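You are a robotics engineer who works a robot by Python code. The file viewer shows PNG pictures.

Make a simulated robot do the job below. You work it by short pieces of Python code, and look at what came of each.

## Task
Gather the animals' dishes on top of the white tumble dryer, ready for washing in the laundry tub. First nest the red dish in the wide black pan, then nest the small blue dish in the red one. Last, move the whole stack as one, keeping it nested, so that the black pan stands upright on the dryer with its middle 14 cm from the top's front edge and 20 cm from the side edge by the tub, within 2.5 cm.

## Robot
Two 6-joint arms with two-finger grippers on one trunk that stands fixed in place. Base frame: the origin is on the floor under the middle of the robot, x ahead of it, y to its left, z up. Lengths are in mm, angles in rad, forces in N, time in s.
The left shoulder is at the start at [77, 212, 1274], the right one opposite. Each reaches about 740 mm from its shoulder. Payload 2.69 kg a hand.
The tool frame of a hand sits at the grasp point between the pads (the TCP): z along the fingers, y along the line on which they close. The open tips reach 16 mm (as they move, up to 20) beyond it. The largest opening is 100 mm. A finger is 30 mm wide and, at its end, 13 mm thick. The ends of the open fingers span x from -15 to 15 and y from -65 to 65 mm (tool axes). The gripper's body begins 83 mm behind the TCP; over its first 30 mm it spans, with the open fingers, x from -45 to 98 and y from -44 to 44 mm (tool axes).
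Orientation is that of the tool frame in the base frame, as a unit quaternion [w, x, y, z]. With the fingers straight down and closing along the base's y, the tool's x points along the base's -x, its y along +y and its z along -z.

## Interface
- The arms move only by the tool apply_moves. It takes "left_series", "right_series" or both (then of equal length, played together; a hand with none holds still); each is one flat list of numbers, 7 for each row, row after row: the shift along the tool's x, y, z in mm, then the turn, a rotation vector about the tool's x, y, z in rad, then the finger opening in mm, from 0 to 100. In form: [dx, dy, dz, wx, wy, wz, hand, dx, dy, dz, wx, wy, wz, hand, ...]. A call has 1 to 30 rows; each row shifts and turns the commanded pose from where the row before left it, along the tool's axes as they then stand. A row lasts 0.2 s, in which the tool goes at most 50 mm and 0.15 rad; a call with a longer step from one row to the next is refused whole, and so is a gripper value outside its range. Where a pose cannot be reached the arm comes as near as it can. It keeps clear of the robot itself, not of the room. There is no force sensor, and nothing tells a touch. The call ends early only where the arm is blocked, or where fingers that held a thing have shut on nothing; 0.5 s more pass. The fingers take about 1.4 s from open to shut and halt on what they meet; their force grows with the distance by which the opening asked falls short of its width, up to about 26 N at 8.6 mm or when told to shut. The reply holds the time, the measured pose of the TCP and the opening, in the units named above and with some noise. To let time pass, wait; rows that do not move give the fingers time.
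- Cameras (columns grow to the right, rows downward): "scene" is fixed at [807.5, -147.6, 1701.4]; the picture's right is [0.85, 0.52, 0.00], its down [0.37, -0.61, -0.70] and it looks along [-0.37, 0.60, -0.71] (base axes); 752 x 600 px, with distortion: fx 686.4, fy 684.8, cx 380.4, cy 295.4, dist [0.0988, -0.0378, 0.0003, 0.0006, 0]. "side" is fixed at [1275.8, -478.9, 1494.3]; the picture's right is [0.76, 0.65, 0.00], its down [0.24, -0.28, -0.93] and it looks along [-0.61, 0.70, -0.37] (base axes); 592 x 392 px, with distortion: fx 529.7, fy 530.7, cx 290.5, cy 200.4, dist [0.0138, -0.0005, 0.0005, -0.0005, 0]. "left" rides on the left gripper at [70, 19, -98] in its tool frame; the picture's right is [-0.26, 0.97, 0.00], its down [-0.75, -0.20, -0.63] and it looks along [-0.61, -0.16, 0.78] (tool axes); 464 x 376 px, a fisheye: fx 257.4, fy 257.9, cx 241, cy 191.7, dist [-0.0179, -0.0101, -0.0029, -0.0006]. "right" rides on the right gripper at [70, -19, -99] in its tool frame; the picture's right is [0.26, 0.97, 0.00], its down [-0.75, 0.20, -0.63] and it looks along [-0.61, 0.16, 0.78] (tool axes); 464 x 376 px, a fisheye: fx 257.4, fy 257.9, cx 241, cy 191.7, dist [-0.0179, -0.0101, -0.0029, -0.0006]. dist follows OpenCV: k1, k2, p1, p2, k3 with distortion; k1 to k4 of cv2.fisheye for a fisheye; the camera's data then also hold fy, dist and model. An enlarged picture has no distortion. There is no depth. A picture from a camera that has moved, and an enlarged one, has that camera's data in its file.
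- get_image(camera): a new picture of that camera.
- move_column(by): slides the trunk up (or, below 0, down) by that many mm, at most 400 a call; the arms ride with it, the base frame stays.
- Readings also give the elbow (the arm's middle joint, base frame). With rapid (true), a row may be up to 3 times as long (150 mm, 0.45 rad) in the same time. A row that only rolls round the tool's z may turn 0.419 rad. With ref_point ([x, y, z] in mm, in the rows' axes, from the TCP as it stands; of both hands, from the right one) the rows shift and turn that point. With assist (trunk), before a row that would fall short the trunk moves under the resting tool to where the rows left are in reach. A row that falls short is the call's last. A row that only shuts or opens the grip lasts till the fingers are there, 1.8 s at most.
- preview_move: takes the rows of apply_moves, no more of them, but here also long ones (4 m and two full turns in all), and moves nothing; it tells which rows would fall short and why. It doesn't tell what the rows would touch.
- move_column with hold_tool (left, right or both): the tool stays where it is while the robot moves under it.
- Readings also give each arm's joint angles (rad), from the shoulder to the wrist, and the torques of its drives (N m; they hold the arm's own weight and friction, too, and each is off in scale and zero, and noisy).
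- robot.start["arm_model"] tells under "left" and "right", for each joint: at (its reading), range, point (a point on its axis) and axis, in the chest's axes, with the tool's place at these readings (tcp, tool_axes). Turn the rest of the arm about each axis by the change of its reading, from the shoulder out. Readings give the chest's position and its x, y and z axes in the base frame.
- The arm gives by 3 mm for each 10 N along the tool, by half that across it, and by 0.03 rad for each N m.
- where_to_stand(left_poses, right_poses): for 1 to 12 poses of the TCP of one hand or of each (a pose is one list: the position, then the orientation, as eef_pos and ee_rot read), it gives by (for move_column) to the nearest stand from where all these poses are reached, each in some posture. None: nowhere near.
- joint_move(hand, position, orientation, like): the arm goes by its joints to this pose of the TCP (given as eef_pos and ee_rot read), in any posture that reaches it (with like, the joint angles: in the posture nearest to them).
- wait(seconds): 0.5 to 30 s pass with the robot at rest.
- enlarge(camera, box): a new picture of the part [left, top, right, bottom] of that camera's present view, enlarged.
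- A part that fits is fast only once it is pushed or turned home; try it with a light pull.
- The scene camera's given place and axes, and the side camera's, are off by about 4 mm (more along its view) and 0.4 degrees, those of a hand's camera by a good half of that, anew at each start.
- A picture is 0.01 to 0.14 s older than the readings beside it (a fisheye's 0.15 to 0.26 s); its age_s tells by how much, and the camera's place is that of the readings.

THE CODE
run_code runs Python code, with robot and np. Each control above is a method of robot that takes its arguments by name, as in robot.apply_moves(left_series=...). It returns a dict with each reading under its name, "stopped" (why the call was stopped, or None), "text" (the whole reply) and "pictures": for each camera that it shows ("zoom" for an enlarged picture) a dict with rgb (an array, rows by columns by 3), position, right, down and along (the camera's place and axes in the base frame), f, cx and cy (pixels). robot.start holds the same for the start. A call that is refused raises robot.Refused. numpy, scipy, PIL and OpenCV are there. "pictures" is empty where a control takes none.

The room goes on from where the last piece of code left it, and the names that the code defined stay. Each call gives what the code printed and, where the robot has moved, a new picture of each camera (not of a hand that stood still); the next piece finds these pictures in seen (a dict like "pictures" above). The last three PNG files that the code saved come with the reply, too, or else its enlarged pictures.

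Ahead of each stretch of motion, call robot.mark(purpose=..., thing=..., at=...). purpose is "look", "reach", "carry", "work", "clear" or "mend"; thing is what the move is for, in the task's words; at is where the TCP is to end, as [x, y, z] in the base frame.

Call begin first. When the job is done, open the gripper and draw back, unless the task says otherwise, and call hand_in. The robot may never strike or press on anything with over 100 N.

Request:
begin()

```text
The code runs in /workdir/runs/start0.
time_s: 0.0
left_eef_pos: [356.8, 393.4, 1138.3]
left_ee_rot: [0.001, 0.0, 1.0, 0.0]
left_finger_gap: 100.1
left_joint angles: [0.361, 1.494, 0.0, 2.218, 1.74, -1.878, 0.794]
left_joint torques: [5.53, 8.13, -0.49, 0.52, -0.57, -0.21, 0.12]
left_elbow: [139.8, 494.0, 1269.3]
right_eef_pos: [540.8, 24.5, 1231.3]
right_ee_rot: [0.0, 0.0, 1.0, 0.0]
right_finger_gap: 100.0
right_joint angles: [1.908, 0.056, 0.0, 0.08, -2.749, 1.881, -2.768]
right_joint torques: [12.64, 6.21, 0.43, 2.97, 0.91, 0.16, 0.0]
right_elbow: [343.2, -104.4, 1390.7]
trunk travel left (down, up): [-830.0, 110.0]
chest position: [0.0, -0.4, 1272.4]
chest axes: [[1.0, 0.0002, -0.0002], [-0.0002, 1.0, -0.0002], [0.0002, 0.0002, 1.0]]
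at 0 s; pictures: scene, right, left, side
```

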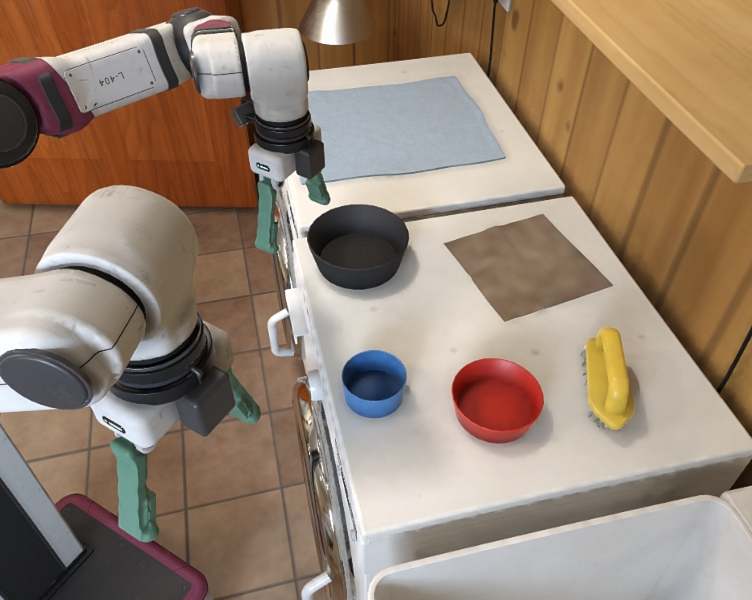

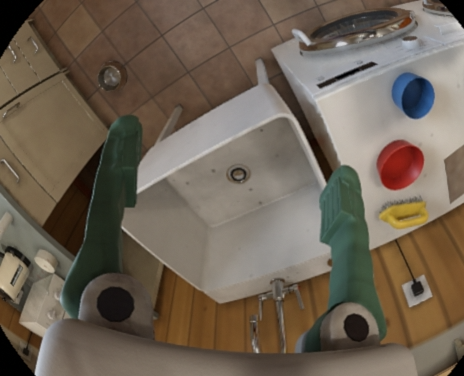

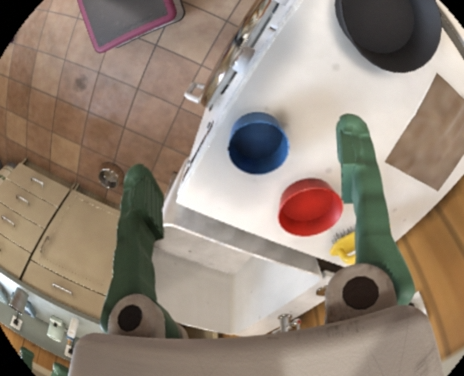

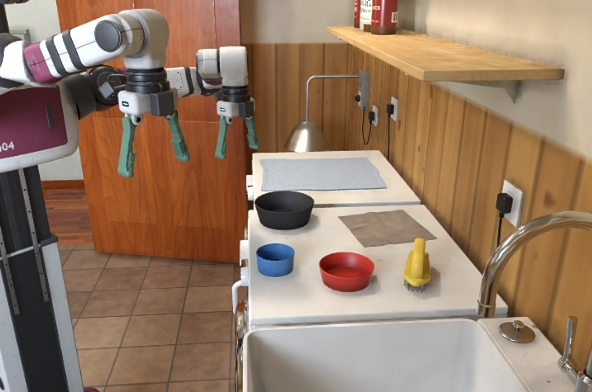

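```python
import cv2, json
from PIL import Image
S=robot.start
print(S.keys())
for k,v in S['pictures'].items():
    print(k,{a:(b if a!='rgb' else b.shape) for a,b in v.items()})
print(json.dumps(S['arm_model'],default=str))
z1=robot.enlarge(camera='scene',box=[280,180,560,460])
print({a:(b if a!='rgb' else b.shape) for a,b in z1['pictures']['zoom'].items()})
z2=robot.enlarge(camera='side',box=[230,170,400,310])
print({a:(b if a!='rgb' else b.shape) for a,b in z2['pictures']['zoom'].items()})
```

```text
dict_keys(['stopped', 'text', 'time_s', 'left_eef_pos', 'left_ee_rot', 'left_finger_gap', 'left_joint angles', 'left_joint torques', 'left_elbow', 'right_eef_pos', 'right_ee_rot', 'right_finger_gap', 'right_joint angles', 'right_joint torques', 'right_elbow', 'trunk travel left (down, up)', 'chest position', 'chest axes', 'pictures', 'arm_model'])
scene {'position': array([ 807.5, -147.6, 1701.4]), 'right': array([0.8536, 0.5209, 0.    ]), 'down': array([ 0.3696, -0.6058, -0.7046]), 'along': array([-0.367 ,  0.6014, -0.7096]), 'f': 686.4, 'cx': 380.4, 'cy': 295.4, 'fy': 684.8, 'dist': array([ 0.0988, -0.0378,  0.0003,  0.0006,  0.    ]), 'model': 'radial', 'age_s': 0.032, 'rgb': (600, 752, 3)}
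right {'position': array([ 470.4,    6.7, 1330.7]), 'right': array([-0.2584,  0.9661, -0.001 ]), 'down': array([0.7496, 0.2012, 0.6307]), 'along': array([ 0.6095,  0.1622, -0.7761]), 'f': 257.4, 'cx': 241.0, 'cy': 191.7, 'fy': 257.9, 'dist': array([-0.0179, -0.0101, -0.0029, -0.0006]), 'model': 'fisheye', 'age_s': 0.19, 'rgb': (376, 464, 3)}
left {'position': array([ 285.2,  413. , 1235.7]), 'right': array([ 2.575e-01,  9.663e-01, -3.000e-04]), 'down': array([ 0.7507, -0.1998,  0.6296]), 'along': array([ 0.6083, -0.1624, -0.7769]), 'f': 257.4, 'cx': 241.0, 'cy': 191.7, 'fy': 257.9, 'dist': array([-0.0179, -0.0101, -0.0029, -0.0006]), 'model': 'fisheye', 'age_s': 0.185, 'rgb': (376, 464, 3)}
side {'position': array([1275.8, -478.9, 1494.3]), 'right': array([0.7567, 0.6537, 0.    ]), 'down': array([ 0.2415, -0.2796, -0.9293]), 'along': array([-0.6075,  0.7032, -0.3694]), 'f': 529.7, 'cx': 290.5, 'cy': 200.4, 'fy': 530.7, 'dist': array([ 0.0138, -0.0005,  0.0005, -0.0005,  0.    ]), 'model': 'radial', 'age_s': 0.025, 'rgb': (392, 592, 3)}
{"left": {"at": [0.36163, 1.49487, 0.0, 2.21849, 1.74079, -1.87728, 0.795], "range": [[-1.15192, 2.96706], [-0.40143, 2.56563], [0.0, 0.0], [0.03491, 2.51327], [-2.86234, 2.86234], [-2.00713, 2.00713], [-3.00197, 3.00197]], "point": [[69.8, 147.8, 0.1], [76.5, 211.6, 1.3], [87.7, 297.1, -3.3], [139.6, 493.6, -4.6], [208.3, 462.3, 22.5], [355.7, 393.2, 70.8], [355.7, 393.2, 15.8]], "axis": [[0.0, -0.9553, -0.2957], [0.9352, -0.1046, 0.3382], [0.0, 0.0, 0.0], [0.3293, -0.0935, -0.9396], [-0.6675, 0.6808, -0.3017], [-0.7139, -0.7002, -0.0005], [-0.0003, -0.0004, 1.0]], "slides": [false, false, false, false, false, false, false], "tcp": [355.8, 393.3, -134.2], "tool_axes": [[-1.0, 0.0002, -0.0003], [0.0002, 1.0, 0.0004], [0.0003, 0.0004, -1.0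]]}, "right": {"at": [1.90799, 0.05533, 0.0, 0.07976, -2.74942, 1.88234, -2.76722], "range": [[-1.15192, 2.96706], [-0.40143, 2.56563], [0.0, 0.0], [0.03491, 2.51327], [-2.86234, 2.86234], [-2.00713, 2.00713], [-3.00197, 3.00197]], "point": [[69.8, -148.3, 0.0], [87.7, -205.0, 24.2], [166.7, -176.9, 44.5], [341.9, -103.5, 116.7], [419.8, -84.3, 115.5], [540.8, 24.3, 164.6], [540.8, 24.3, 109.6]], "axis": [[0.0, -0.9554, 0.2953], [0.331, -0.2787, -0.9015], [0.0, 0.0, 0.0], [0.2286, -0.9033, 0.3631], [0.8863, 0.3474, 0.3063], [-0.3652, 0.9309, 0.0008], [-0.0004, 0.0007, -1.0]], "slides": [false, false, false, false, false, false, false], "tcp": [540.8, 24.4, -40.4], "tool_axes": [[-1.0, 0.0005, 0.0004], [0.0005, 1.0, 0.0007], [-0.0004, 0.0007, -1.0]]}}
{'position': array([ 807.5, -147.6, 1701.4]), 'right': array([0.8536, 0.5209, 0.    ]), 'down': array([ 0.3696, -0.6058, -0.7046]), 'along': array([-0.367 ,  0.6014, -0.7096]), 'f': 1472.3, 'cx': 292.1, 'cy': 247.2, 'age_s': 0.032, 'rgb': (599, 752, 3)}
{'position': array([1275.8, -478.9, 1494.3]), 'right': array([0.7567, 0.6537, 0.    ]), 'down': array([ 0.2415, -0.2796, -0.9293]), 'along': array([-0.6075,  0.7032, -0.3694]), 'f': 1489.2, 'cx': 227.0, 'cy': 85.2, 'age_s': 0.025, 'rgb': (393, 592, 3)}
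at 0 s; pictures: 002_zoom.png, 003_zoom.png
```

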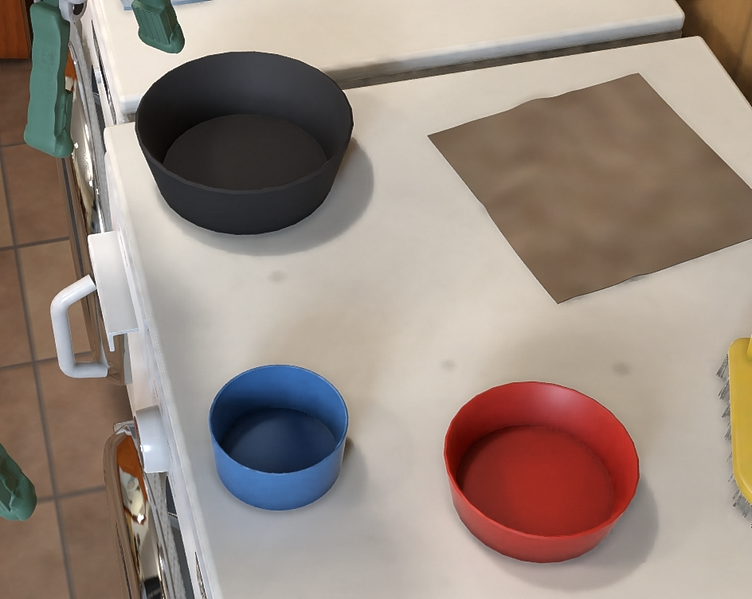

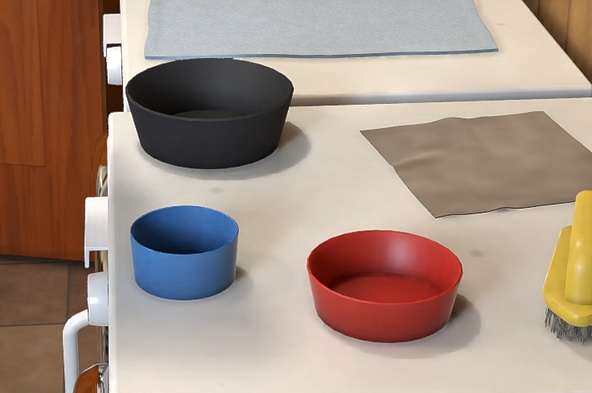

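```python
def Rm(c): return np.array([c['right'],c['down'],c['along']])
def Km(c): return np.array([[c['f'],0,c['cx']],[0,c.get('fy',c['f']),c['cy']],[0,0,1.]])
def ray(c,uv):
    uv=np.array(uv,float).reshape(-1,1,2)
    m=c.get('model')
    if m=='fisheye': n=cv2.fisheye.undistortPoints(uv,Km(c),np.array(c['dist'],float))
    elif m=='radial': n=cv2.undistortPoints(uv,Km(c),np.array(c['dist'],float))
    else: n=cv2.undistortPoints(uv,Km(c),np.zeros(5))
    n=n.reshape(-1,2)
    d=np.c_[n,np.ones(len(n))]@Rm(c)
    return d/np.linalg.norm(d,axis=1)[:,None]
def proj(c,P):
    P=np.array(P,float).reshape(-1,3)
    q=(P-c['position'])@Rm(c).T
    m=c.get('model')
    if m=='fisheye': u,_=cv2.fisheye.projectPoints(q.reshape(-1,1,3),np.zeros(3),np.zeros(3),Km(c),np.array(c['dist'],float))
    elif m=='radial': u,_=cv2.projectPoints(q,np.zeros(3),np.zeros(3),Km(c),np.array(c['dist'],float))
    else: u,_=cv2.projectPoints(q,np.zeros(3),np.zeros(3),Km(c),np.zeros(5))
    return u.reshape(-1,2)
def onz(c,uv,z):
    d=ray(c,uv); t=(z-c['position'][2])/d[:,2]
    return c['position']+d*t[:,None]
def tri(obs):
    A=np.zeros((3,3));b=np.zeros(3)
    for c,uv in obs:
        d=ray(c,uv)[0];M=np.eye(3)-np.outer(d,d);A+=M;b+=M@c['position']
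    p=np.linalg.solve(A,b)
    return p,[float(np.linalg.norm(np.cross(p-c['position'],ray(c,uv)[0]))) for c,uv in obs]
np.set_printoptions(precision=3,suppress=True)
P0=S['pictures']
sc,sd,lf,rt=P0['scene'],P0['side'],P0['left'],P0['right']
print('front tub corner',tri([(sc,(361,537)),(sd,(249,322)),(lf,(177,201)),(rt,(316,97))]))
print('back far corner',tri([(sc,(573,197)),(sd,(424,205))]))
print('front far corner',tri([(sc,(293,239)),(sd,(248,210))]))
print('cloth corners',tri([(sc,(505,321)),(sd,(365,247)),(lf,(385,161))]),tri([(sc,(612,285)),(sd,(437,239)),(lf,(438,191))]),tri([(sc,(444,243)),(sd,(338,217)),(lf,(437,73))]))
print('blue',tri([(sc,(374,374)),(sd,(275,251)),(lf,(258,148)),(rt,(418,99))]))
print('red',tri([(sc,(497,394)),(sd,(346,265)),(lf,(311,212)),(rt,(402,167))]))
print('black',tri([(sc,(358,236)),(sd,(284,201))]))
Z={}
Z['sc_corner']=robot.enlarge(camera='scene',box=[300,440,500,600])['pictures']['zoom']
Z['sc_back']=robot.enlarge(camera='scene',box=[552,380,752,540])['pictures']['zoom']
Z['sd_edge']=robot.enlarge(camera='side',box=[225,180,525,380])['pictures']['zoom']
```

```text
front tub corner (array([579.232, 191.956, 837.737]), [8.365432104277422, 5.792200183049058, 6.618337918742588, 1.0379223758909244])
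back far corner (array([ 547.037, 1041.388,  831.214]), [0.12202092431967038, 0.12202092431950848])
front far corner (array([128.512, 637.325, 826.799]), [0.1919463016432791, 0.1919463016433609])
cloth corners (array([583.024, 628.231, 849.494]), [5.753971784498477, 4.516509745876983, 2.4034465186362595]) (array([706.838, 803.589, 849.636]), [6.66574526953051, 5.338447674009064, 2.9796128807151967]) (array([407.023, 746.898, 851.541]), [8.832715852614356, 6.350302852181149, 3.9097887139164715])
blue (array([476.592, 387.233, 894.484]), [8.045474216109806, 3.164128270167205, 1.2655554717227224, 6.121563598835829])
red (array([642.707, 455.976, 885.103]), [6.3986289872768465, 2.332495218648812, 1.3978019695204396, 5.106765597360812])
black (array([276.306, 646.392, 893.806]), [0.8538187781555396, 0.8538187781552171])
at 0 s; pictures: 004_zoom.png, 005_zoom.png, 006_zoom.png
```

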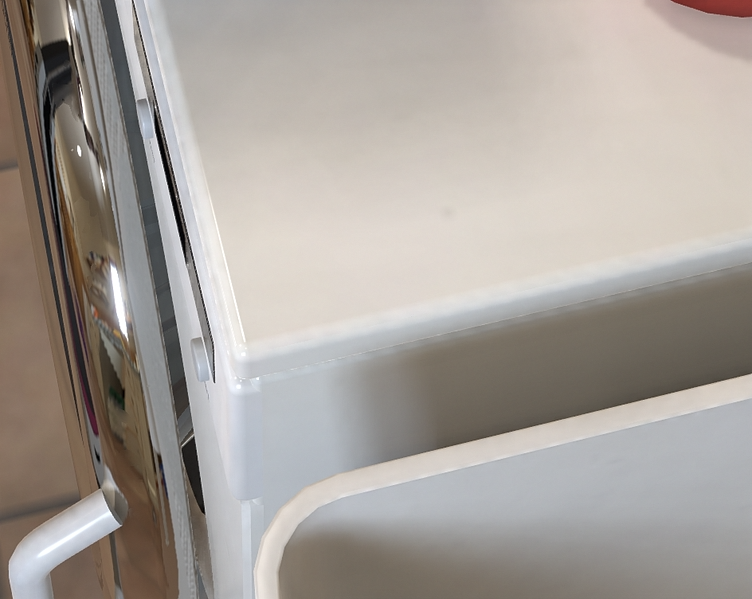

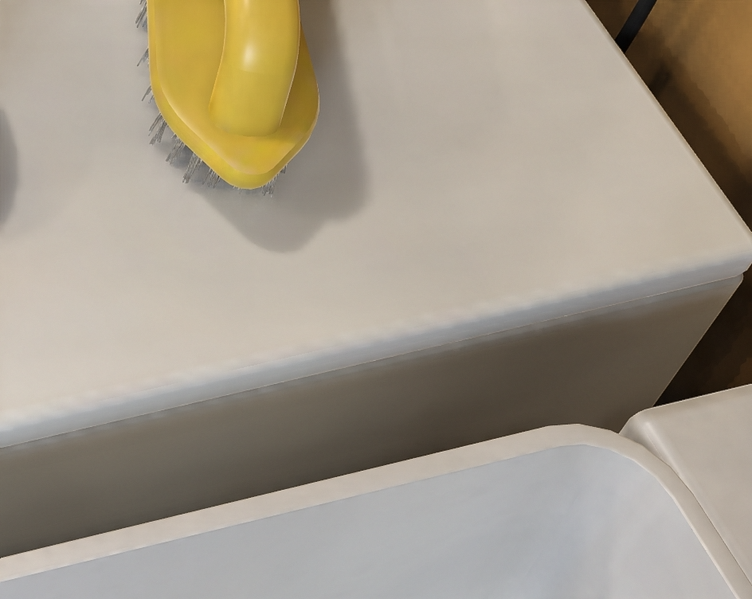

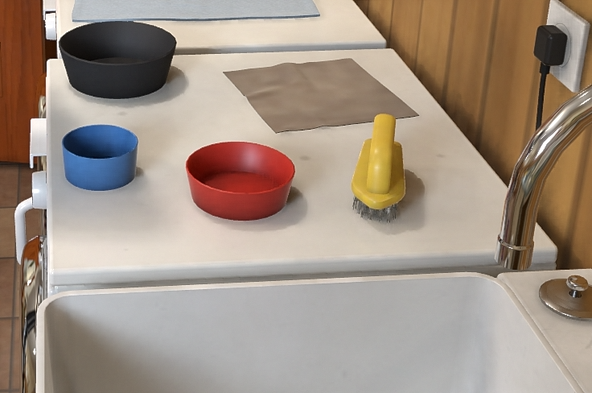

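```python
Z['sc1']=z1['pictures']['zoom'];Z['sd1']=z2['pictures']['zoom']
Z['l1']=robot.enlarge(camera='left',box=[160,90,360,260])['pictures']['zoom']
Z['l2']=robot.enlarge(camera='left',box=[290,0,464,200])['pictures']['zoom']
Z['r1']=robot.enlarge(camera='right',box=[290,30,464,240])['pictures']['zoom']
for k in ['l1','l2','r1']: print({a:(b if a!='rgb' else b.shape) for a,b in Z[k].items()})
```

```text
{'position': array([ 285.2,  413. , 1235.7]), 'right': array([ 0.258,  0.966, -0.   ]), 'down': array([ 0.751, -0.2  ,  0.63 ]), 'along': array([ 0.608, -0.162, -0.777]), 'f': 526.4, 'cx': 182.1, 'cy': 274.1, 'age_s': 0.185, 'rgb': (464, 464, 3)}
{'position': array([ 285.2,  413. , 1235.7]), 'right': array([ 0.258,  0.966, -0.   ]), 'down': array([ 0.751, -0.2  ,  0.63 ]), 'along': array([ 0.608, -0.162, -0.777]), 'f': 211.9, 'cx': 9.4, 'cy': 454.2, 'age_s': 0.185, 'rgb': (464, 464, 3)}
{'position': array([ 470.4,    6.7, 1330.7]), 'right': array([-0.258,  0.966, -0.001]), 'down': array([0.75 , 0.201, 0.631]), 'along': array([ 0.61 ,  0.162, -0.776]), 'f': 192.1, 'cx': 51.8, 'cy': 411.8, 'age_s': 0.19, 'rgb': (464, 464, 3)}
at 0 s; pictures: 007_zoom.png, 008_zoom.png, 009_zoom.png
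```

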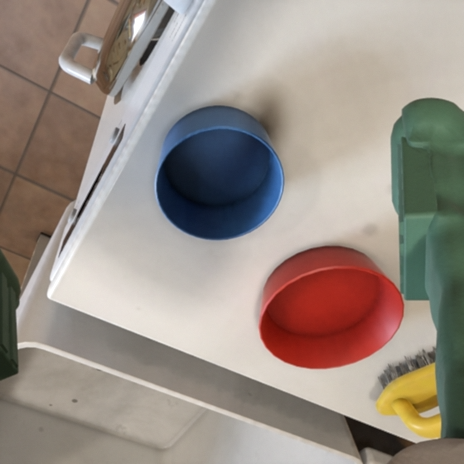

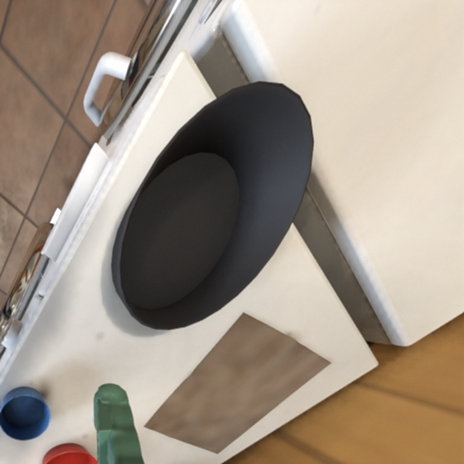

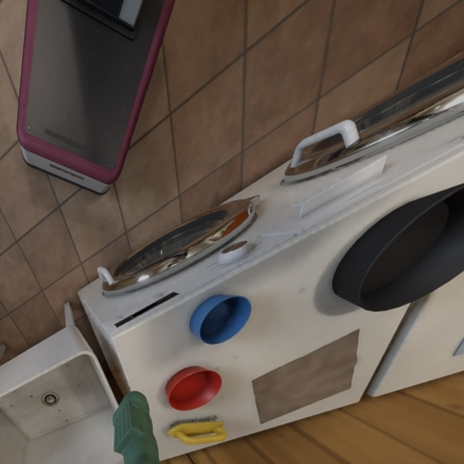

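```python
def zoom(cam,box): return robot.enlarge(camera=cam,box=[int(b) for b in box])['pictures']['zoom']
Z['sc_k']=zoom('scene',[293,192,425,297])
Z['sc_b']=zoom('scene',[310,333,438,435])
Z['sc_r']=zoom('scene',[432,347,564,452])
Z['sd_k']=zoom('side',[235,178,334,244])
Z['sd_b']=zoom('side',[226,227,325,293])
Z['sd_r']=zoom('side',[297,238,396,304])
Z['l_b']=zoom('left',[218,103,298,183])
Z['l_r']=zoom('left',[268,166,352,250])
Z['l_k']=zoom('left',[330,0,445,80])
Z['r_b']=zoom('right',[380,60,450,130])
Z['r_r']=zoom('right',[365,130,435,200])
def save(name,ims):
    h=max(i.shape[0] for i in ims)
    Image.fromarray(np.hstack([np.pad(i,((0,h-i.shape[0]),(0,0),(0,0))) for i in ims]).astype(np.uint8)).save(name)
save('a.png',[Z[k]['rgb'] for k in ['sc_k','sc_b','sc_r']])
save('b.png',[Z[k]['rgb'] for k in ['sd_k','sd_b','sd_r']])
save('c.png',[Z[k]['rgb'] for k in ['l_k','l_b','l_r','r_b','r_r']])
```

```text
at 0 s; pictures: b.png
```

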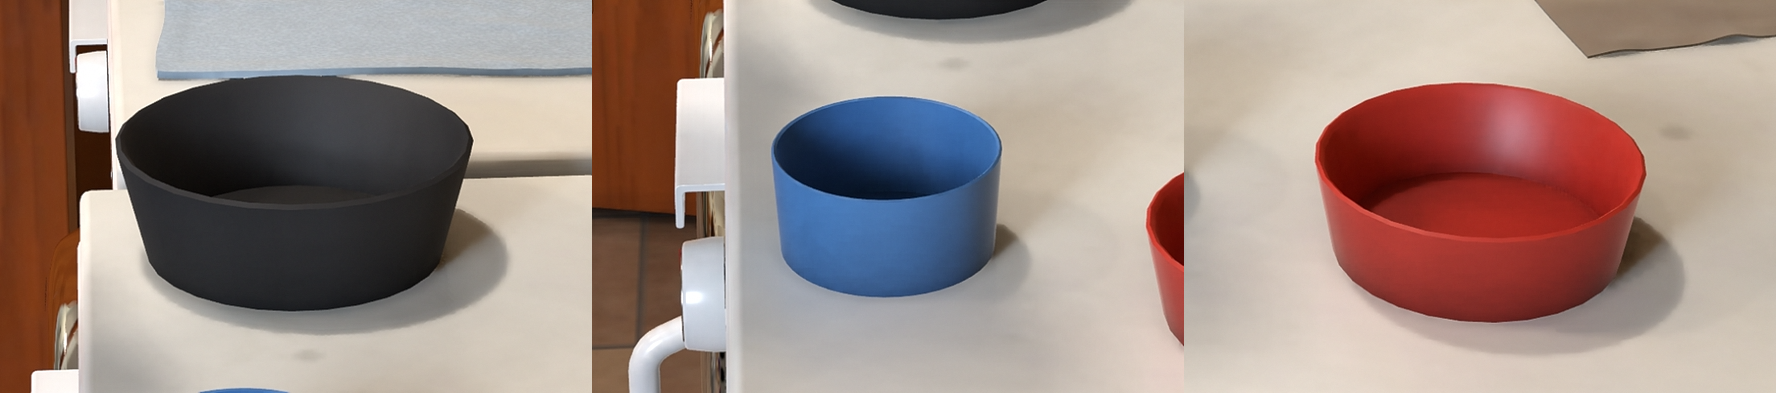

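View /workdir/runs/start0/a.png

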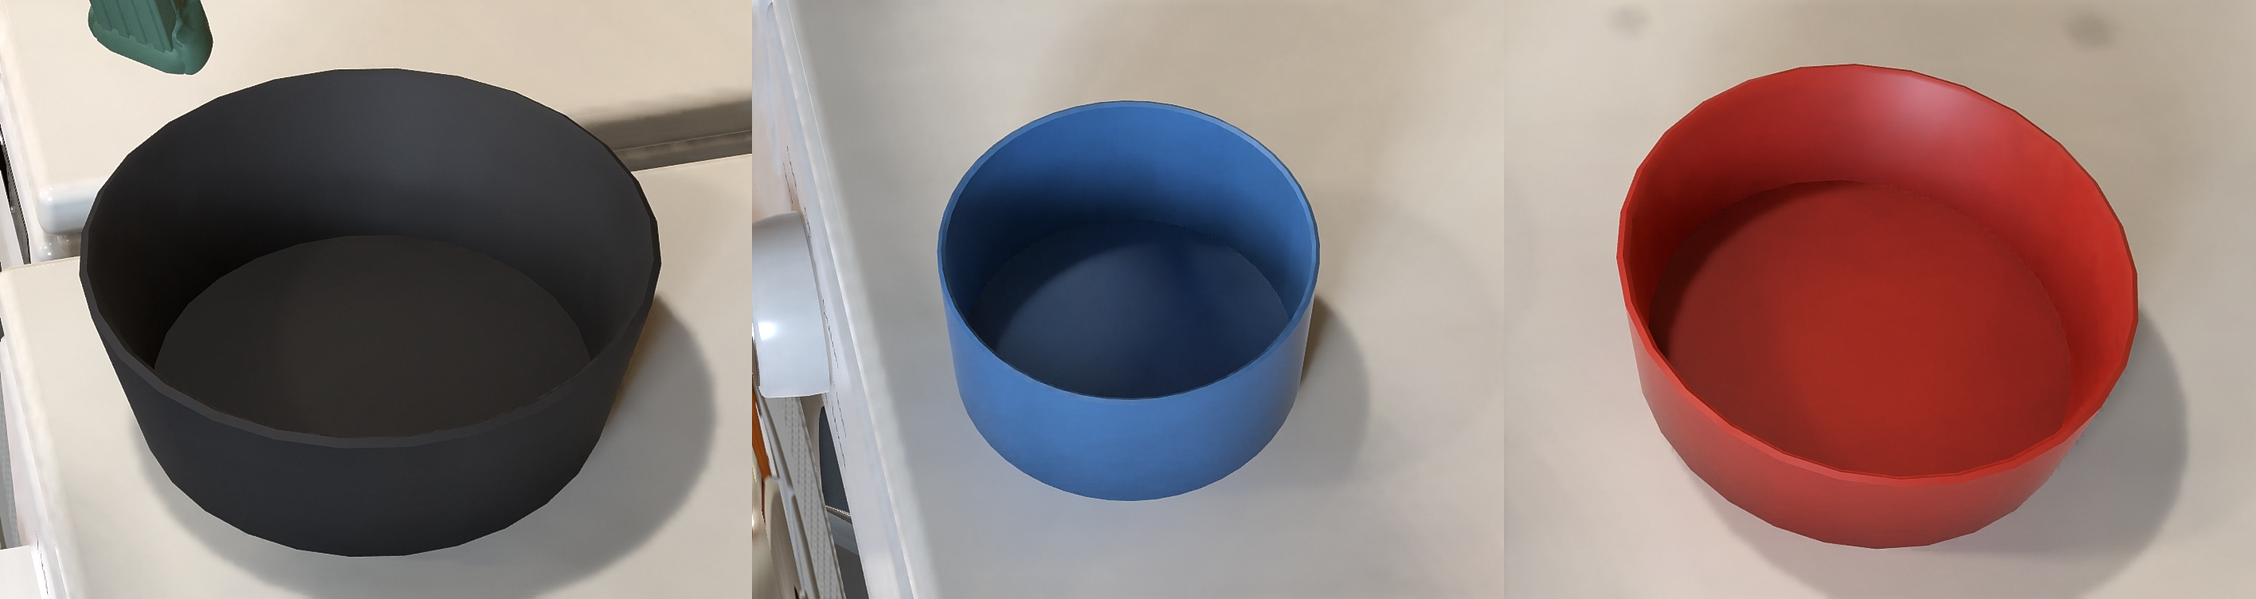

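View /workdir/runs/start0/c.png

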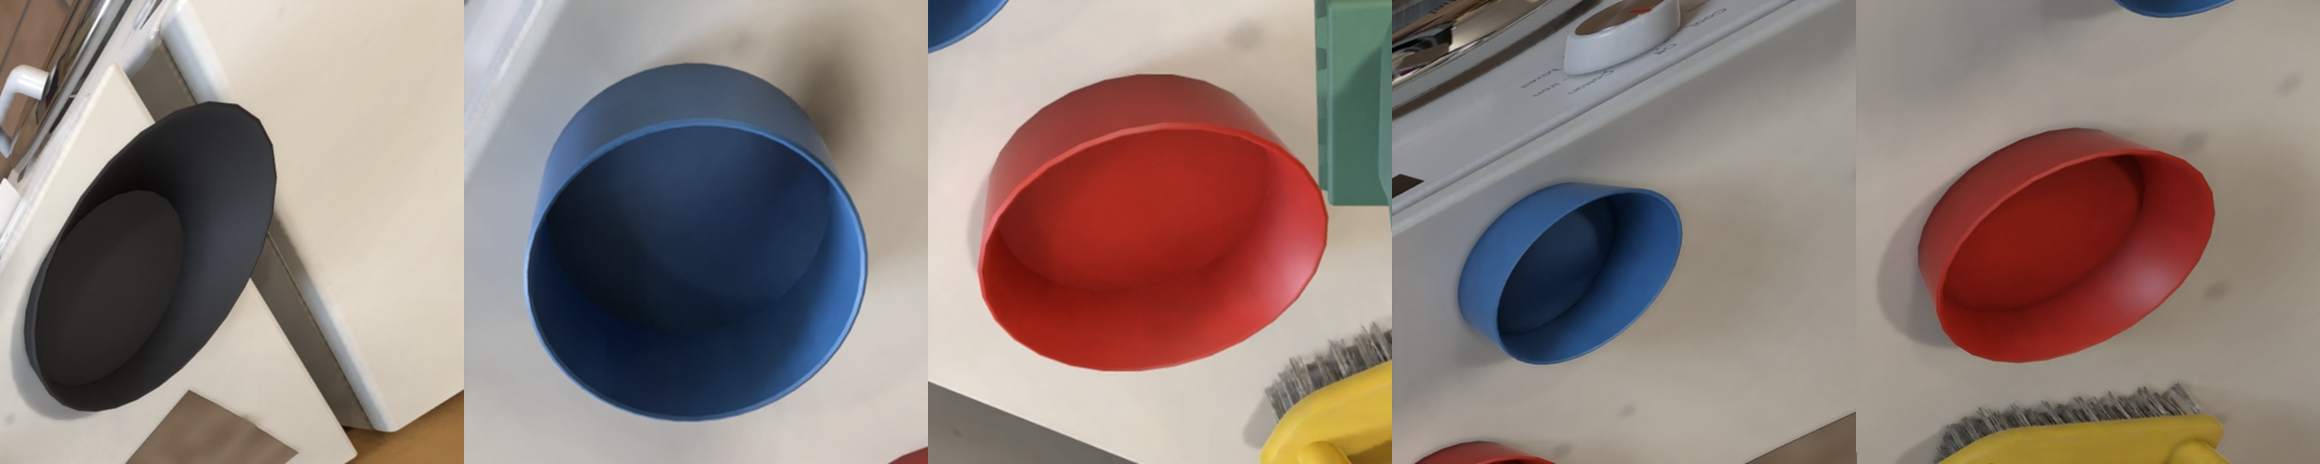

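```python
from scipy.optimize import least_squares
from scipy.spatial.transform import Rotation as Rot
def off(p,dx): return np.array(p,float)-[dx,0]
OB=[] # (zoomkey, cam, dish, 'rim'/'bot', pts)
OB+=[('sc_k','scene','k','rim',off([(80,272),(88,210),(125,154),(218,97),(335,70),(397,68),(460,76),(570,118),(640,184),(661,262),(612,352),(560,394),(495,425),(418,444),(335,447),(258,432),(190,404),(134,364),(97,318)],0)),
('sc_k','scene','k','bot',off([(160,468),(205,510),(270,542),(350,556),(400,555),(460,545),(510,526),(550,503),(582,470)],0)),
('sc_b','scene','b','rim',off([(938,250),(955,192),(1010,132),(1070,107),(1130,100),(1200,110),(1262,145),(1303,192),(1320,248),(1295,322),(1230,382),(1135,403),(1040,385),(970,330)],752)),
('sc_b','scene','b','bot',off([(965,410),(1000,455),(1060,490),(1130,501),(1200,489),(1260,450),(1293,403)],752)),
('sc_r','scene','r','rim',off([(1617,255),(1622,210),(1667,132),(1750,79),(1855,64),(1912,71),(2018,112),(2100,185),(2137,272),(2137,320),(2100,403),(2020,464),(1908,484),(1790,464),(1684,392),(1628,305)],1504)),
('sc_r','scene','r','bot',off([(1660,432),(1725,497),(1775,526),(1825,542),(1875,549),(1925,545),(1975,530),(2015,510)],1504)),
('sd_k','side','k','rim',off([(116,145),(135,116),(190,88),(290,75),(380,83),(440,104),(473,140),(440,183),(380,202),(300,210),(220,204),(150,182)],0)),
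('sd_k','side','k','bot',off([(155,275),(190,295),(240,307),(290,311),(350,305),(400,291),(430,274)],0)),
('sd_b','side','b','rim',off([(771,150),(790,120),(840,101),(890,96),(945,102),(985,120),(1002,148),(980,179),(935,197),(885,201),(830,194),(790,177)],592)),
('sd_b','side','b','bot',off([(785,262),(810,282),(850,294),(888,297),(930,292),(970,276),(990,258)],592)),
('sd_r','side','r','rim',off([(1315,157),(1335,118),(1390,92),(1465,83),(1540,91),(1605,117),(1645,165),(1620,210),(1560,235),(1490,243),(1410,232),(1345,203)],1184)),
('sd_r','side','r','bot',off([(1345,272),(1385,300),(1440,317),(1495,322),(1550,315),(1600,293)],1184)),
('l_k','left','k','rim',off([(210,101),(240,105),(262,122),(274,147),(277,182),(269,230),(250,279),(212,335),(165,383),(128,403),(95,411),(65,406),(185,108),(152,124),(118,156)],0)),
('l_b','left','b','rim',off([(524,280),(540,205),(600,143),(700,118),(790,143),(848,195),(868,265),(845,345),(780,403),(695,422),(610,402),(545,345)],464)),
('l_b','left','b','bot',off([(560,140),(590,100),(640,71),(692,63),(750,73),(800,108)],464)),
('l_r','left','r','rim',off([(978,270),(995,213),(1050,160),(1130,127),(1190,123),(1260,138),(1310,175),(1328,218),(1310,272),(1250,332),(1180,364),(1110,371),(1040,355),(995,315)],928)),
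('l_r','left','r','bot',off([(1005,150),(1045,110),(1095,84),(1150,74),(1205,81),(1245,103)],928)),
('r_b','right','b','rim',off([(1682,230),(1672,200),(1640,188),(1590,200),(1535,245),(1500,300),(1500,338),(1540,364),(1590,352),(1640,315),(1672,270)],1392)),
('r_b','right','b','bot',off([(1458,292),(1470,250),(1500,213),(1540,188),(1575,182)],1392)),
('r_r','right','r','rim',off([(2215,212),(2203,175),(2160,151),(2110,153),(2030,180),(1965,232),(1937,295),(1950,335),(2015,362),(2080,350),(2150,310),(2200,258)],1856)),
('r_r','right','r','bot',off([(1918,255),(1930,212),(1965,172),(2020,139),(2075,128)],1856)),
]
# point features
PT={'cl_a':[('sc1','scene',(558,303)),('sd1','side',(435,217)),('l2','left',(144,426)),('r1','right',(251,381))],
'cl_b':[('sc1','scene',(428,136)),('sd1','side',(359,131)),('l2','left',(244,312)),('r1','right',(360,330))],
'cl_c':[('sc1','scene',(639,73)),('sd1','side',(541,111)),('l2','left',(331,362)),('r1','right',(351,388))],
'cl_d':[('P_scene','scene',(612,285)),('sd_edge','side',(419,115)),('l2','left',(218,453)),('r1','right',(260,424))]}
for k in P0: Z['P_'+k]=P0[k]
cams=['scene','side','left','right']
def adj(c,p):
    c2=dict(c);R=Rm(c); R2=Rot.from_rotvec(p[3:]).as_matrix()@R
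    c2['position']=c['position']+p[:3]@R
    c2['right'],c2['down'],c2['along']=R2
    return c2
th=np.linspace(0,2*np.pi,181)
def circ(x,y,z,r): return np.c_[x+r*np.cos(th),y+r*np.sin(th),np.full(len(th),z)]
def circ_res(c,pts,x,y,z,r):
    # angular distance (mrad) of rays to circle
    d=ray(c,pts); C=circ(x,y,z,r)-c['position']; C/=np.linalg.norm(C,axis=1)[:,None]
    mid=(C[1:]+C[:-1]); mid/=np.linalg.norm(mid,axis=1)[:,None]
    i=np.argmax(d@mid.T,axis=1)
    n=np.cross(C[i],C[i+1]); n/=np.linalg.norm(n,axis=1)[:,None]
    return 1000*np.sum(n*d,axis=1)
def unpack(v):
    cp={k:v[6*i:6*i+6]*[1,1,1,.001,.001,.001] for i,k in enumerate(cams)}
    zt=v[24]; D={k:v[25+5*i:30+5*i] for i,k in enumerate('kbr')}
    F={k:v[40+2*i:42+2*i] for i,k in enumerate(PT)}
    return cp,zt,D,F
def resid(v):
    cp,zt,D,F=unpack(v);r=[]
    for k in cams:
        s=1 if k in('scene','side') else .55
        r+=list(cp[k]/(s*np.array([2.5,2.5,4,.004,.004,.004])))
    for zk,cn,dk,kind,pts in OB:
        x,y,h,rr,rb=D[dk];c=adj(Z[zk],cp[cn])
        r+=list(circ_res(c,pts,x,y,zt+(h if kind=='rim' else 0),rr if kind=='rim' else rb)/(0.7 if cn in('scene','side') else 2))
    for k,obs in PT.items():
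        p=np.r_[F[k],zt+1]
        for zk,cn,uv in obs:
            c=adj(Z[zk],cp[cn]);d=p-c['position'];d/=np.linalg.norm(d)
            r+=list(1000*(d-ray(c,uv)[0])/(1.2 if cn in('scene','side') else 3))
    return np.array(r)
v0=np.r_[np.zeros(24),850,276,646,60,85,70,476,387,48,46,44,642,456,45,68,60,583,628,407,747,530,920,707,803]
sol=least_squares(resid,v0,loss='soft_l1',diff_step=None,x_scale=1.0)
cp,zt,D,F=unpack(sol.x)
print(np.sqrt(np.mean(sol.fun**2)),cp,zt,D,F,sep='\n')
cov=np.linalg.inv(sol.jac.T@sol.jac);print(np.sqrt(np.diag(cov))[24:40])
```

```text
0.5369764554751948
{'scene': array([ 1.861,  1.502,  2.132,  0.006, -0.008,  0.003]), 'side': array([ 0.09 , -1.252, -1.825, -0.001, -0.003, -0.001]), 'left': array([-0.499,  0.011, -2.795,  0.   ,  0.   , -0.001]), 'right': array([ 0.229, -0.244,  1.246, -0.   , -0.001,  0.001])}
846.4888580559531
{'k': array([299.904, 629.316,  59.911,  89.797,  76.169]), 'b': array([481.06 , 388.761,  45.631,  47.921,  45.196]), 'r': array([648.487, 457.169,  40.283,  65.833,  57.917])}
{'cl_a': array([589.769, 629.252]), 'cl_b': array([411.222, 751.955]), 'cl_c': array([534.876, 931.056]), 'cl_d': array([713.871, 807.606])}
[2.119 1.933 2.309 0.773 0.417 0.812 1.579 1.472 0.605 0.228 0.374 1.663
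 1.622 0.591 0.266 0.474]
at 0 s; pictures: none, as the robot has not moved
```

```python
def A(k,cn): return adj(Z[k],cp[cn])
for nm,k,cn,pts in [
 ('scene corner, front edge','sc_corner','scene',[(243,352),(140,0),(192,180)]),
 ('scene side edge','sc_corner','scene',[(250,356),(500,300),(750,243)]),
 ('scene side edge','sc_back','scene',[(0,425),(400,331),(750,248)]),
 ('scene far front corner','sc1','scene',[(104,128),(700,36)]),
 ('left corner','l1','left',[(48,297),(215,0),(130,150),(200,358),(340,412)]),
 ('left far corner','l2','left',[(185,50),(379,364)]),
 ('side','sd_edge','side',[(48,272),(557,247),(47,61),(392,48)]),
 ('right','r1','right',[(112,337),(130,392),(300,245)])]:
    print(nm,onz(A(k,cn),pts,zt-2))
```

```text
scene corner, front edge [[585.62  195.228 844.489]
 [476.915 294.182 844.489]
 [535.126 240.878 844.489]]
scene side edge [[588.444 195.263 844.489]
 [652.216 258.3   844.489]
 [718.019 323.856 844.489]]
scene side edge [[766.293 374.226 844.489]
 [879.203 488.281 844.489]
 [983.651 594.203 844.489]]
scene far front corner [[ 162.099  613.515  844.489]
 [ 563.81  1018.521  844.489]]
left corner [[585.183 193.751 844.489]
 [366.594 413.737 844.489]
 [455.878 323.232 844.489]
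 [711.736 318.765 844.489]
 [850.681 460.742 844.489]]
left far corner [[ 162.298  616.025  844.489]
 [ 561.995 1018.308  844.489]]
side [[ 584.248  190.595  844.489]
 [ 985.581  599.285  844.489]
 [ 165.746  609.765  844.489]
 [ 561.228 1022.044  844.489]]
right [[582.83  190.606 844.489]
 [716.492 315.43  844.489]
 [332.867 459.259 844.489]]
at 0 s; pictures: none, as the robot has not moved
```

```python
Z['f1']=zoom('side',[105,90,205,190]);Z['f2']=zoom('scene',[235,130,345,265]);Z['f3']=zoom('scene',[80,340,290,560])
Z['f4']=zoom('left',[80,90,430,376])
save('a.png',[Z[k]['rgb'] for k in ['f1','f2']]);save('b.png',[Z[k]['rgb'] for k in ['f3','f4']])
```

```text
at 0 s; pictures: a.png, b.png
```

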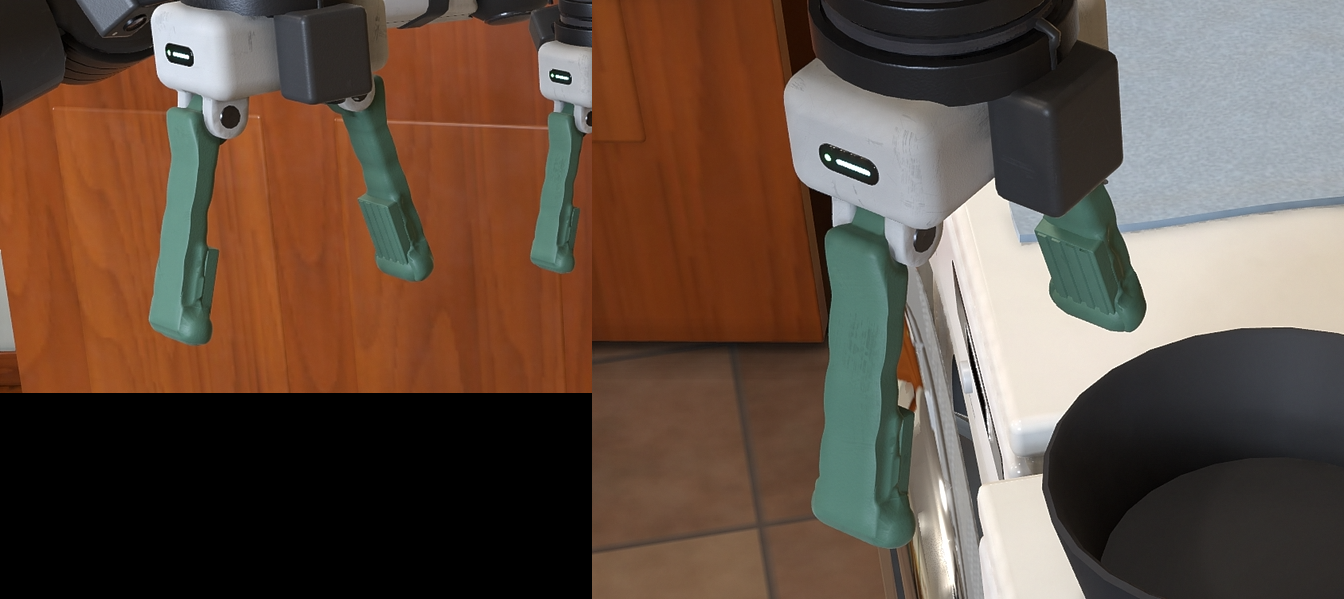

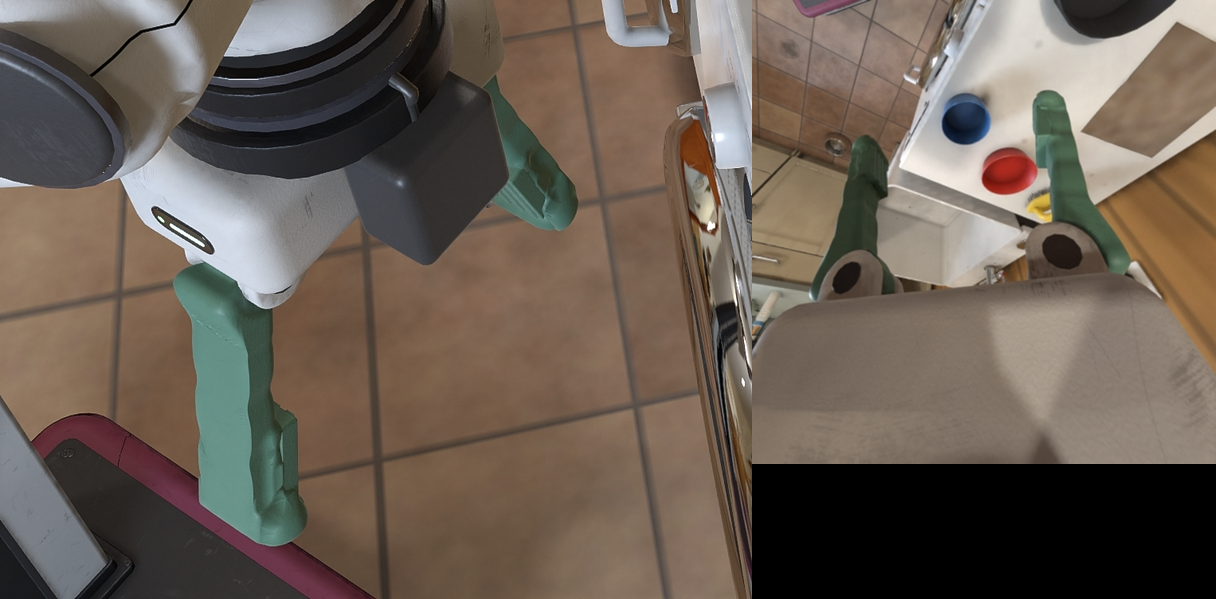

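```python
def onx(c,uv,x):
    d=ray(c,uv); t=(x-c['position'][0])/d[:,0]
    return c['position']+d*t[:,None]
rp=np.array(S['right_eef_pos']);lp=np.array(S['left_eef_pos'])
c=A('f1','side')
print('pivots',onx(c,[(231,117),(362,93)],rp[0]+17)-rp)
print('near pad top, near back outline',onx(c,[(218,250),(212,300),(212,330),(200,344),(182,320),(186,260),(197,180),(198,115)],rp[0]+12)-rp)
print('far pad',onx(c,[(385,207),(410,262),(417,280),(432,262),(418,222),(400,170),(384,110)],rp[0]+12)-rp)
c=A('f2','scene')
print('left hand',onx(c,off([(924,240),(914,412),(910,490),(914,530),(897,548),(877,520),(880,430),(884,350),(887,240),(1083,250),(1103,305),(1118,330),(1145,305)],592),lp[0]+13)-lp)
AM=S['arm_model']['left']
def fk(q,chest):
    T=np.eye(4);pts=[]
    for i in range(7):
        a=np.array(AM['axis'][i]);p=np.array(AM['point'][i])
        pts.append(T[:3,:3]@p+T[:3,3]+chest)
        if np.linalg.norm(a)<.5: continue
        R=Rot.from_rotvec(a/np.linalg.norm(a)*(q[i]-AM['at'][i])).as_matrix()
        M=np.eye(4);M[:3,:3]=R;M[:3,3]=p-R@p;T=T@M
    return T[:3,:3]@np.array(AM['tcp'])+T[:3,3]+chest, T[:3,:3]@np.array(AM['tool_axes']).T, np.array(pts)
idx=[0,1,3,4,5,6];rng=np.array(AM['range'])
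def ik(p,R,q0,chest):
    def f(x):
        q=np.zeros(7);q[idx]=x;pp,RR,_=fk(q,chest)
        return np.r_[pp-p,300*Rot.from_matrix(RR@R.T).as_rotvec()]
    s=least_squares(f,np.clip(np.array(q0)[idx],rng[idx,0]+1e-4,rng[idx,1]-1e-4),bounds=(rng[idx,0],rng[idx,1]))
    q=np.zeros(7);q[idx]=s.x
    return q,np.linalg.norm(s.fun)
ch0=np.array(S['chest position']);q0=np.array(S['left_joint angles'])
print(fk(q0,ch0))
```

```text
pivots [[ 17.    -34.654  74.199]
 [ 17.     30.251  73.114]]
near pad top, near back outline [[ 12.    -44.205  19.878]
 [ 12.    -49.623  -0.261]
 [ 12.    -51.225 -12.858]
 [ 12.    -57.533 -17.304]
 [ 12.    -64.443  -5.145]
 [ 12.    -59.386  19.118]
 [ 12.    -50.182  50.481]
 [ 12.    -46.375  76.315]]
far pad [[ 12.     41.139  20.112]
 [ 12.     52.361  -7.596]
 [ 12.     55.473 -16.748]
 [ 12.     64.625 -10.435]
 [ 12.     58.47    9.574]
 [ 12.     50.801  34.831]
 [ 12.     44.77   62.561]]
left hand [[ 13.    -34.768  74.574]
 [ 13.    -47.186  24.681]
 [ 13.    -52.889   0.732]
 [ 13.    -53.401 -13.74 ]
 [ 13.    -61.342 -14.453]
 [ 13.    -67.782   0.834]
 [ 13.    -61.646  28.559]
 [ 13.    -55.869  51.98 ]
 [ 13.    -49.179  83.581]
 [ 13.     33.623  28.291]
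 [ 13.     41.372   3.412]
 [ 13.     47.968 -10.272]
 [ 13.     62.386 -10.307]]
(array([ 355.752,  393.063, 1137.904]), array([[-1.   ,  0.001, -0.   ],
       [ 0.001,  1.   ,  0.   ],
       [ 0.   ,  0.   , -1.   ]]), array([[  69.8  ,  147.4  , 1272.5  ],
       [  76.489,  211.201, 1273.696],
       [  87.695,  296.696, 1269.019],
       [ 139.615,  493.19 , 1267.523],
       [ 208.346,  461.94 , 1294.603],
       [ 355.797,  392.949, 1342.904],
       [ 355.758,  392.953, 1287.904]]))
at 0 s; pictures: none, as the robot has not moved
```

```python
rad=np.radians
def Rtool(az,tilt):
    # az: heading (deg) from the pinch toward the dish's middle = tool +y; tilt: wrist leans outward (deg)
    n=np.array([np.cos(rad(az)),np.sin(rad(az)),0]);up=np.array([0,0,1.])
    z=-up*np.cos(rad(tilt))+n*np.sin(rad(tilt)); y=n*np.cos(rad(tilt))+up*np.sin(rad(tilt))
    return np.c_[np.cross(y,z),y,z]
def nvec(az): return np.array([np.cos(rad(az)),np.sin(rad(az)),0])
def quat(R): x=Rot.from_matrix(R).as_quat(); return [x[3],x[0],x[1],x[2]]
def Rq(q): return Rot.from_quat([q[1],q[2],q[3],q[0]]).as_matrix()
Ck=np.r_[D['k'][:2],zt];Cr=np.r_[D['r'][:2],zt];Cb=np.r_[D['b'][:2],zt];G=np.array([541.8,432.8,zt])
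up=np.array([0,0,1.])
keys=[('red hover',Cr-70*nvec(23)+85*up,23,10),('red',Cr-62.5*nvec(23)+38*up,23,10),('red up',Cr-90*nvec(23)+150*up,23,10),
('over k',Ck-55*nvec(50)+150*up,50,5),('in k',Ck-55*nvec(50)+42*up,50,0),
('blue',Cb-46*nvec(35)+44*up,35,3),('blue in',Ck-40*nvec(50)+52*up,50,3),
('k',Ck-84*nvec(50)+42*up,50,30),('k at G',G-84*nvec(30)+42*up,30,30)]
for dz in (-100,-140,-180):
    q=q0;print(dz)
    for nm,p,az,t in keys:
        q,e=ik(p,Rtool(az,t),q,ch0+[0,0,dz]);print('  ',nm,q,round(e,1),fk(q,ch0+[0,0,dz])[2][3].round())
print(robot.where_to_stand(left_poses=[list(map(float,p))+list(map(float,quat(Rtool(az,t)))) for nm,p,az,t in keys])['text'])
```

```text
-100
   red hover [ 0.972  0.584  0.     0.871  0.424 -1.734 -1.276] 0.0 [ 329.  325. 1077.]
   red [ 1.006  0.541  0.     0.617  0.385 -1.521 -1.34 ] 0.0 [ 337.  312. 1081.]
   red up [ 0.97   0.648  0.     1.142  0.507 -1.99  -1.182] 0.0 [ 324.  342. 1085.]
   over k [-0.551  2.049  0.     1.507  2.102 -1.091 -0.927] 46.6 [ 110.  473. 1287.]
   in k [-0.528  1.711  0.     1.7    1.683 -1.05  -0.723] 0.0 [  61.  498. 1208.]
   blue [ 0.359  0.659  0.     1.856  0.758 -2.007 -0.648] 36.1 [197. 379. 972.]
   blue in [-0.541  1.749  0.     1.683  1.685 -1.    -0.722] 0.0 [  66.  497. 1217.]
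   k [-1.089  1.714  0.     2.063  0.211 -0.664  0.56 ] 25.6 [  26.  493. 1223.]
   k at G [-1.059  2.566  0.     1.96  -0.082 -0.319  1.371] 55.4 [ 227.  400. 1310.]
-140
   red hover [ 1.028  0.615  0.     0.91   0.44  -1.831 -1.267] 0.0 [ 334.  329. 1055.]
   red [ 1.019  0.574  0.     0.742  0.404 -1.659 -1.312] 0.0 [ 336.  319. 1048.]
   red up [ 1.097  0.667  0.     1.017  0.484 -2.007 -1.23 ] 10.0 [ 338.  336. 1079.]
   over k [-0.39   2.04   0.     1.427  2.088 -1.296 -0.945] 53.8 [ 106.  472. 1251.]
   in k [-0.787  2.076  0.     1.613  2.165 -0.819 -0.944] 9.3 [ 117.  473. 1242.]
   blue [-0.842  2.566  0.     2.203  1.088 -0.195  0.41 ] 76.2 [ 211.  391. 1302.]
   blue in [-0.752  2.064  0.     1.589  2.12  -0.825 -0.926] 10.8 [ 115.  473. 1242.]
   k [-0.981  1.699  0.     2.134  0.324 -0.824  0.458] 59.3 [  29.  495. 1176.]
   k at G [-0.958  2.566  0.     2.029  0.178 -0.335  1.132] 36.3 [ 221.  396. 1285.]
-180
   red hover [ 1.104  0.642  0.     0.906  0.445 -1.909 -1.27 ] 0.0 [ 341.  330. 1038.]
   red [ 1.067  0.605  0.     0.797  0.417 -1.763 -1.301] 0.0 [ 340.  323. 1024.]
   red up [ 1.263  0.676  0.     0.822  0.425 -2.007 -1.302] 16.8 [ 351.  325. 1084.]
   over k [ 1.446  1.349  0.     0.035  0.294 -1.89  -1.724] 95.6 [ 234.  442. 1191.]
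   in k [ 1.061  1.241  0.     0.035  0.602 -1.732 -1.708] 90.3 [ 248.  448. 1115.]
   blue [ 1.427  0.574  0.     0.035  0.336 -1.733 -1.251] 124.2 [ 367.  285. 1119.]
   blue in [ 1.099  1.253  0.     0.035  0.578 -1.7   -1.708] 86.8 [ 248.  448. 1123.]
   k [ 0.94   1.352  0.     0.035  0.885 -1.436 -1.887] 196.9 [ 217.  466. 1115.]
   k at G [ 1.402  0.58   0.     0.035  0.249 -1.339 -1.331] 174.1 [ 366.  289. 1113.]
by: None
at 0 s; pictures: scene, side
```

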